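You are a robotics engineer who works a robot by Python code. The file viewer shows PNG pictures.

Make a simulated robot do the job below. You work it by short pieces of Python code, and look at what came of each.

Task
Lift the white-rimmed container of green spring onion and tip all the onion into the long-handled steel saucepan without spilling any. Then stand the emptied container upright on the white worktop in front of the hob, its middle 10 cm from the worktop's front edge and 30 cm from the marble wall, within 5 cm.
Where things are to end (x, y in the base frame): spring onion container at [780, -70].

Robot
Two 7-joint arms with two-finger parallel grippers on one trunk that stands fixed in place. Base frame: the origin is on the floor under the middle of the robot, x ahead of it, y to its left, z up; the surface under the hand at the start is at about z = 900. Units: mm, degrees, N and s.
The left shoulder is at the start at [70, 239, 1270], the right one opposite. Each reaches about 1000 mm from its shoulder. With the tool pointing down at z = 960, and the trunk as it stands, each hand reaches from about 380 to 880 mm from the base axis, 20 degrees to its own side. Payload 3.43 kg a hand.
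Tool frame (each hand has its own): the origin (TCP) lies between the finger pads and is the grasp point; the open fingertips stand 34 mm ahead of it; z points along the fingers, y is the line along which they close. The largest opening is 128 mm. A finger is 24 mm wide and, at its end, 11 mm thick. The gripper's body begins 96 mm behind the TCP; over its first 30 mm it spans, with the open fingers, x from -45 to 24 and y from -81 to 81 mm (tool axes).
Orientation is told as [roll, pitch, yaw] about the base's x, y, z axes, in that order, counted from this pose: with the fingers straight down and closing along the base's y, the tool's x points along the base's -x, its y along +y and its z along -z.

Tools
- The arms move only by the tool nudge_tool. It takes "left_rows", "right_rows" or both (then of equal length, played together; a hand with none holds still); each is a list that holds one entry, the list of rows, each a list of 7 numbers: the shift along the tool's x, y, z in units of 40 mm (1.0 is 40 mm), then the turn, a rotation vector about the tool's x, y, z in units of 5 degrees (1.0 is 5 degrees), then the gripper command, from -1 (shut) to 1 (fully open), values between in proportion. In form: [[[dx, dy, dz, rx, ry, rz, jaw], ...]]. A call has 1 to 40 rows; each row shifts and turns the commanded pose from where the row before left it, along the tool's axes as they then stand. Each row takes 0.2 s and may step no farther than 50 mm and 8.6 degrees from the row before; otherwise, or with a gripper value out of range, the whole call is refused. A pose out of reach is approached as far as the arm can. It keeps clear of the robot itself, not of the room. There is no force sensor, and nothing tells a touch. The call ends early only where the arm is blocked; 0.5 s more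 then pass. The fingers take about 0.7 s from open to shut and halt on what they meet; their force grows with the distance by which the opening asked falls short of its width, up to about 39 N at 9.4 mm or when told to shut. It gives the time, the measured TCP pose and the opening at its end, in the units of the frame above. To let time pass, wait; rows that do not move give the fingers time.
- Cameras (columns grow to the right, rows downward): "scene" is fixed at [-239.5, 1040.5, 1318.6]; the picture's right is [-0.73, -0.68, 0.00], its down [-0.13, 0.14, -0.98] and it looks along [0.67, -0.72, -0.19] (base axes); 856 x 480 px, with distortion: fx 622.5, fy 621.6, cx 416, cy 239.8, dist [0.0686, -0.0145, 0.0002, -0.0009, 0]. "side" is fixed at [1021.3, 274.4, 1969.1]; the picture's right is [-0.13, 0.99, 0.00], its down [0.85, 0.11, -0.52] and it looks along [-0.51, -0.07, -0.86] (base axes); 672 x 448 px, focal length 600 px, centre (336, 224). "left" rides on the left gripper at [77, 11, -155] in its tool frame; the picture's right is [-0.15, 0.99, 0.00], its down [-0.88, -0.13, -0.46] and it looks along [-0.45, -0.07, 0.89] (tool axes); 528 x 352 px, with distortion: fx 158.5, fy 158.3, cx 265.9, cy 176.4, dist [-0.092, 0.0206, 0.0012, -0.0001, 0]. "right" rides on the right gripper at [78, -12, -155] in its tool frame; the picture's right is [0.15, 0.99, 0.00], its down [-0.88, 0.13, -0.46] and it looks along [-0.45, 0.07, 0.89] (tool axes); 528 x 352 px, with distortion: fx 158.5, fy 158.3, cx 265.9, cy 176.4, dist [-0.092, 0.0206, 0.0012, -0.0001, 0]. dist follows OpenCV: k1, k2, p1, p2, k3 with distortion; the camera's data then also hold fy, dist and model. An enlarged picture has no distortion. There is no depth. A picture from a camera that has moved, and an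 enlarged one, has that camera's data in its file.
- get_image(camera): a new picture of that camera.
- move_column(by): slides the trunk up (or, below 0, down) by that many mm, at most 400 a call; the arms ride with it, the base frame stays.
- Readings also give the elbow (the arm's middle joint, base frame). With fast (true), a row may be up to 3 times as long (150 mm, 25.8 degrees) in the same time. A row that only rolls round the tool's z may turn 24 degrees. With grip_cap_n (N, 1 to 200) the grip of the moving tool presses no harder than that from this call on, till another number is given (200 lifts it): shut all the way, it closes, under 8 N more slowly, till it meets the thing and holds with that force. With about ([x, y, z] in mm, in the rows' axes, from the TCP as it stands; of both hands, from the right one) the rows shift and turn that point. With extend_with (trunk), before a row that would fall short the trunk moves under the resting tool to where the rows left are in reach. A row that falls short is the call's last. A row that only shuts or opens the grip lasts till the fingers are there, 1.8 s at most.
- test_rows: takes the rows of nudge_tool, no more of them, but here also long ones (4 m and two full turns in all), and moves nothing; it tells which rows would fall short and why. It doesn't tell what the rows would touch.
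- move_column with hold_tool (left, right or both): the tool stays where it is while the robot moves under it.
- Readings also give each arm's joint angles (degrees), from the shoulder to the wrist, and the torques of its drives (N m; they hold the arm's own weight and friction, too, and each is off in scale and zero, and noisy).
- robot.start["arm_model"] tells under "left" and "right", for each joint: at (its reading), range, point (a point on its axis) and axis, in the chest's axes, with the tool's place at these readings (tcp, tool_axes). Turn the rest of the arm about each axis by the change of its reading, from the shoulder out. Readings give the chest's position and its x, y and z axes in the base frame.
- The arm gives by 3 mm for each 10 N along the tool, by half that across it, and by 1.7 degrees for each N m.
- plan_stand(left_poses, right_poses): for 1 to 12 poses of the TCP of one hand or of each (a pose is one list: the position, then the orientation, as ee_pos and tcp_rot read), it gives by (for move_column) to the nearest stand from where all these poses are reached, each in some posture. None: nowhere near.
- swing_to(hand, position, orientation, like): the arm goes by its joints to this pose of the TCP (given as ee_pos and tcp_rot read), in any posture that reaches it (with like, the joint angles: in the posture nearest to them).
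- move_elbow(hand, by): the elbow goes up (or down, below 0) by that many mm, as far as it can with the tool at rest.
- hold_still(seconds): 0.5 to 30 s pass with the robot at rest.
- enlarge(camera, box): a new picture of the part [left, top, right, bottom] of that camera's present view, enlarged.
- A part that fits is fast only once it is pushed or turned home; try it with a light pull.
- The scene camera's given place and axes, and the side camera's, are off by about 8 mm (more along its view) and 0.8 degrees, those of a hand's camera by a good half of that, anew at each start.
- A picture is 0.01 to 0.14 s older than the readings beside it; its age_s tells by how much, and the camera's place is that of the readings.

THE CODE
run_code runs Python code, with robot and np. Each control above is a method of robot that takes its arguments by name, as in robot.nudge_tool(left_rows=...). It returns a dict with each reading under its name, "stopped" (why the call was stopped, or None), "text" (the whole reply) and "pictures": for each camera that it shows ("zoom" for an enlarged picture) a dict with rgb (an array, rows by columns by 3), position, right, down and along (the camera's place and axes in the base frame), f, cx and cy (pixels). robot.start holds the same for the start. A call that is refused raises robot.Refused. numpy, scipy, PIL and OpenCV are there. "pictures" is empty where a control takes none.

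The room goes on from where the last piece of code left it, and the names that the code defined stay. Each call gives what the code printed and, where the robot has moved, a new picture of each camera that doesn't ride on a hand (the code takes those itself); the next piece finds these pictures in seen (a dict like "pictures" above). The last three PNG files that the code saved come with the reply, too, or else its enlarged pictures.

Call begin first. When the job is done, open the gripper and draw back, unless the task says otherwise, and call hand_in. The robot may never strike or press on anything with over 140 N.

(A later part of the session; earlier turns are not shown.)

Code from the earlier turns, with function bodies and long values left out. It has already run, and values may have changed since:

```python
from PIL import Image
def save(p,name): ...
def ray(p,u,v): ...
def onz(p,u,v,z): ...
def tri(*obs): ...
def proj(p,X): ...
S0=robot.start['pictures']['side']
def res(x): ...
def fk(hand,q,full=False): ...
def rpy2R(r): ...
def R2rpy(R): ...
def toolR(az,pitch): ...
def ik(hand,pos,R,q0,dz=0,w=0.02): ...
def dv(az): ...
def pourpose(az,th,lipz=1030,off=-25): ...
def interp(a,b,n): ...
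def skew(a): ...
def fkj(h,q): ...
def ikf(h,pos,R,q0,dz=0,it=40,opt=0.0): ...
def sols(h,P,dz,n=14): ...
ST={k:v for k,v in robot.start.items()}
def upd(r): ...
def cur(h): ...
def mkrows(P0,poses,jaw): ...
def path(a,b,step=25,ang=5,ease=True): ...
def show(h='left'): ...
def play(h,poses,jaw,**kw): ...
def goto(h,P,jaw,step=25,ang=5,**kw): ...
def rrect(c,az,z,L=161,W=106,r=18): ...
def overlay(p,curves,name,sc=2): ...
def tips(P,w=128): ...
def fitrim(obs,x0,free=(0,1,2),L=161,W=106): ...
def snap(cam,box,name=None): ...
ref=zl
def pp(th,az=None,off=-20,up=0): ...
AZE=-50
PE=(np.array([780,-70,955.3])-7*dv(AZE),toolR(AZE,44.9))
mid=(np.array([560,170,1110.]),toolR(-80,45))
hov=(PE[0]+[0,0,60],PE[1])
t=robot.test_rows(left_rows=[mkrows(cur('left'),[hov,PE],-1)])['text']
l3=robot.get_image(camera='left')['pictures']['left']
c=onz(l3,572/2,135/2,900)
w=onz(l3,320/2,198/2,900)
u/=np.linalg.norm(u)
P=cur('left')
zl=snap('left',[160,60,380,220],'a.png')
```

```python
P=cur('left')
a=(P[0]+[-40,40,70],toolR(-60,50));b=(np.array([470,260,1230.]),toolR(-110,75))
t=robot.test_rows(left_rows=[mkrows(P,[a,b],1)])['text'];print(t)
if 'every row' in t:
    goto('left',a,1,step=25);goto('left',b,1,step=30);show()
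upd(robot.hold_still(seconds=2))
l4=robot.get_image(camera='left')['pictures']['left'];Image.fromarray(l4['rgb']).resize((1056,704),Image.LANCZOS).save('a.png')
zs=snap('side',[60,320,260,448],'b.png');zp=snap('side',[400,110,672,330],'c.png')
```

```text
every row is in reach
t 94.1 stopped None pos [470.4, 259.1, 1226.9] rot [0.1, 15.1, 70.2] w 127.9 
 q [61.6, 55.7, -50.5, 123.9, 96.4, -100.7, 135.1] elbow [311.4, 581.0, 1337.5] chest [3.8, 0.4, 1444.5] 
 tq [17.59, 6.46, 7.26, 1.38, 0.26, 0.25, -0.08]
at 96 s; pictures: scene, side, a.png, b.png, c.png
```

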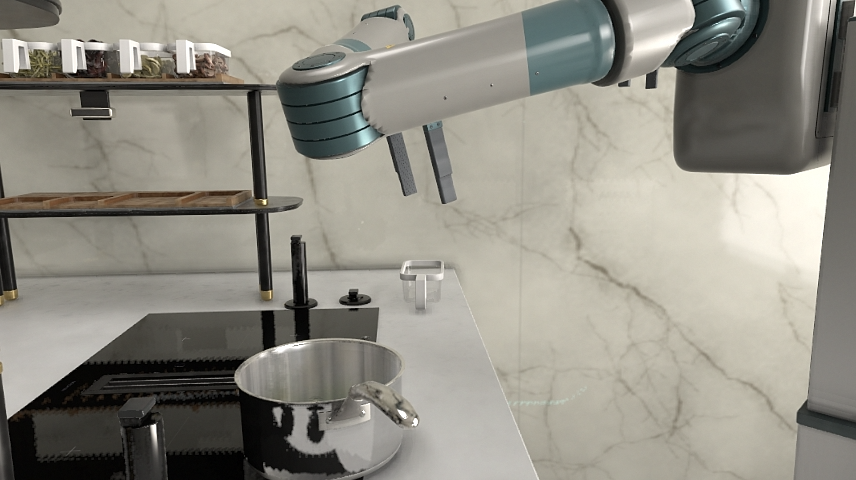

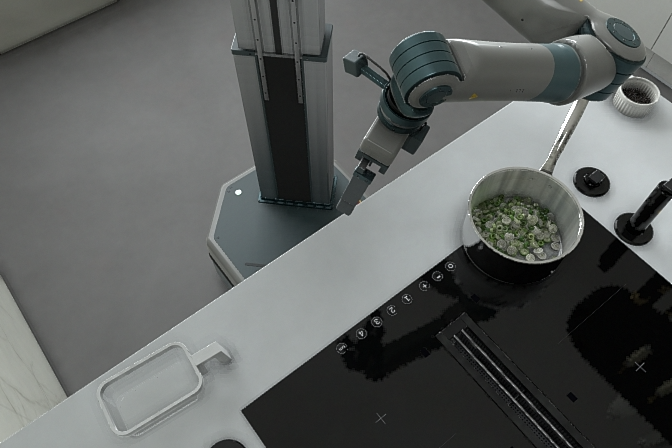

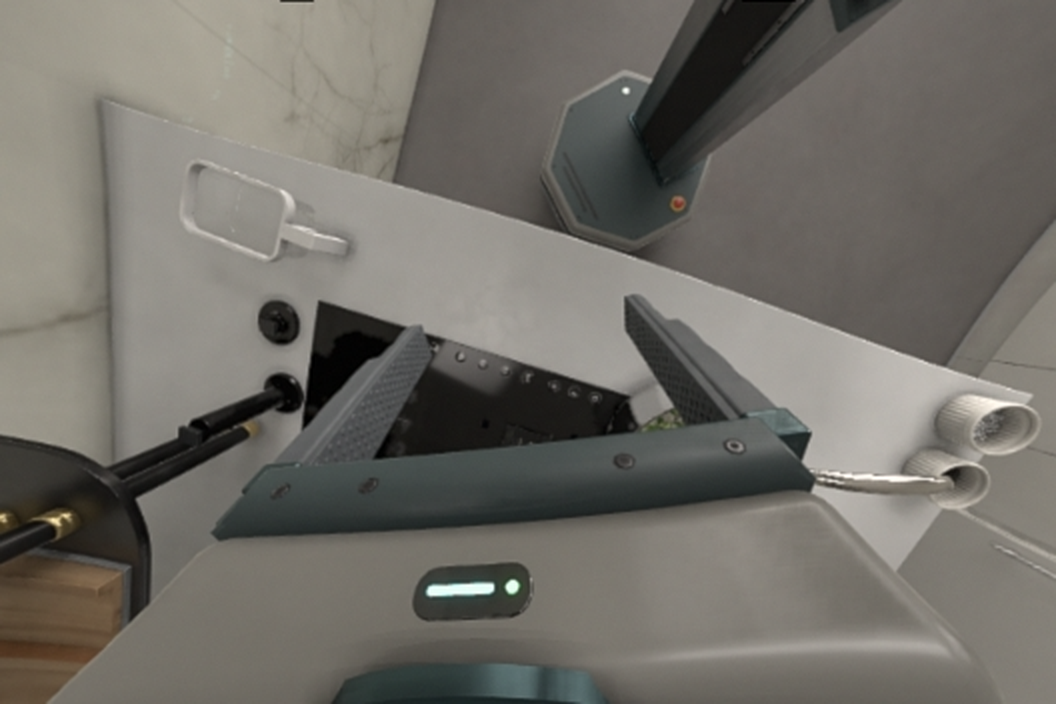

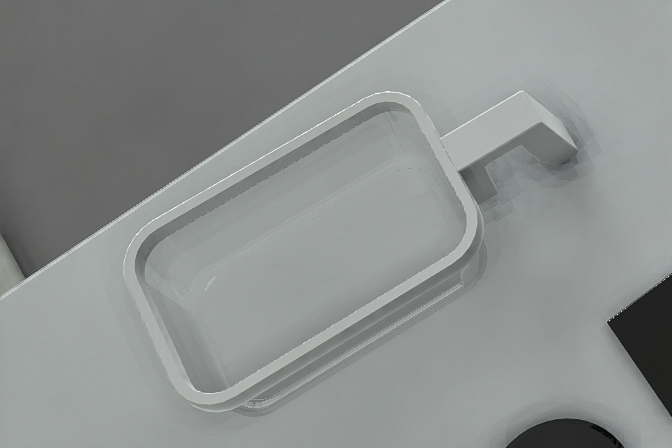

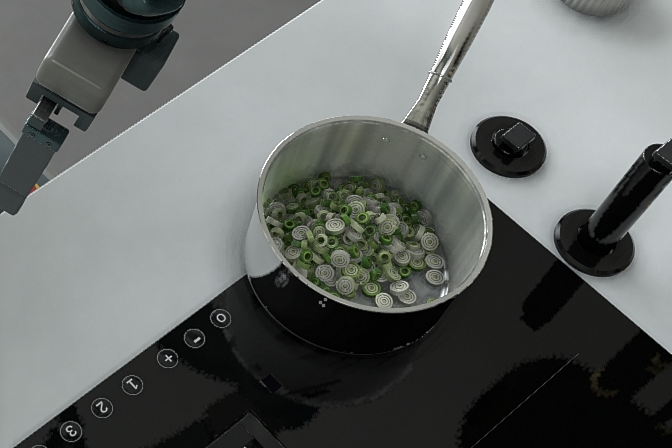

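```python
pts=np.array([(123,270),(135,238),(200,198),(300,137),(370,96),(400,92),(420,107),(450,160),(478,215),(474,248),(400,297),(300,358),(215,403),(185,398),(165,372),(140,318)])
x,f=fitrim([(zs,pts)],[780,-70,-50,967,161,104,22],free=(0,1,2,4,5));print(x,f.max())
u_=np.array([.7122,.702]);print('edge',(x[:2]-onz(S0,200,306,900)[:2])@u_,'wall',(x[:2]-c[:2])@np.array([-.702,.7122]))
```

```text
[778.2 -71.3 -49.4 967.  162.  101.7  22. ] 2.7163438392967856
edge 109.00815103860387 wall 303.3361494516782
at 96 s; pictures: none, as the robot has not moved
```

Request:
hand_in()

```text
Handed in.
```

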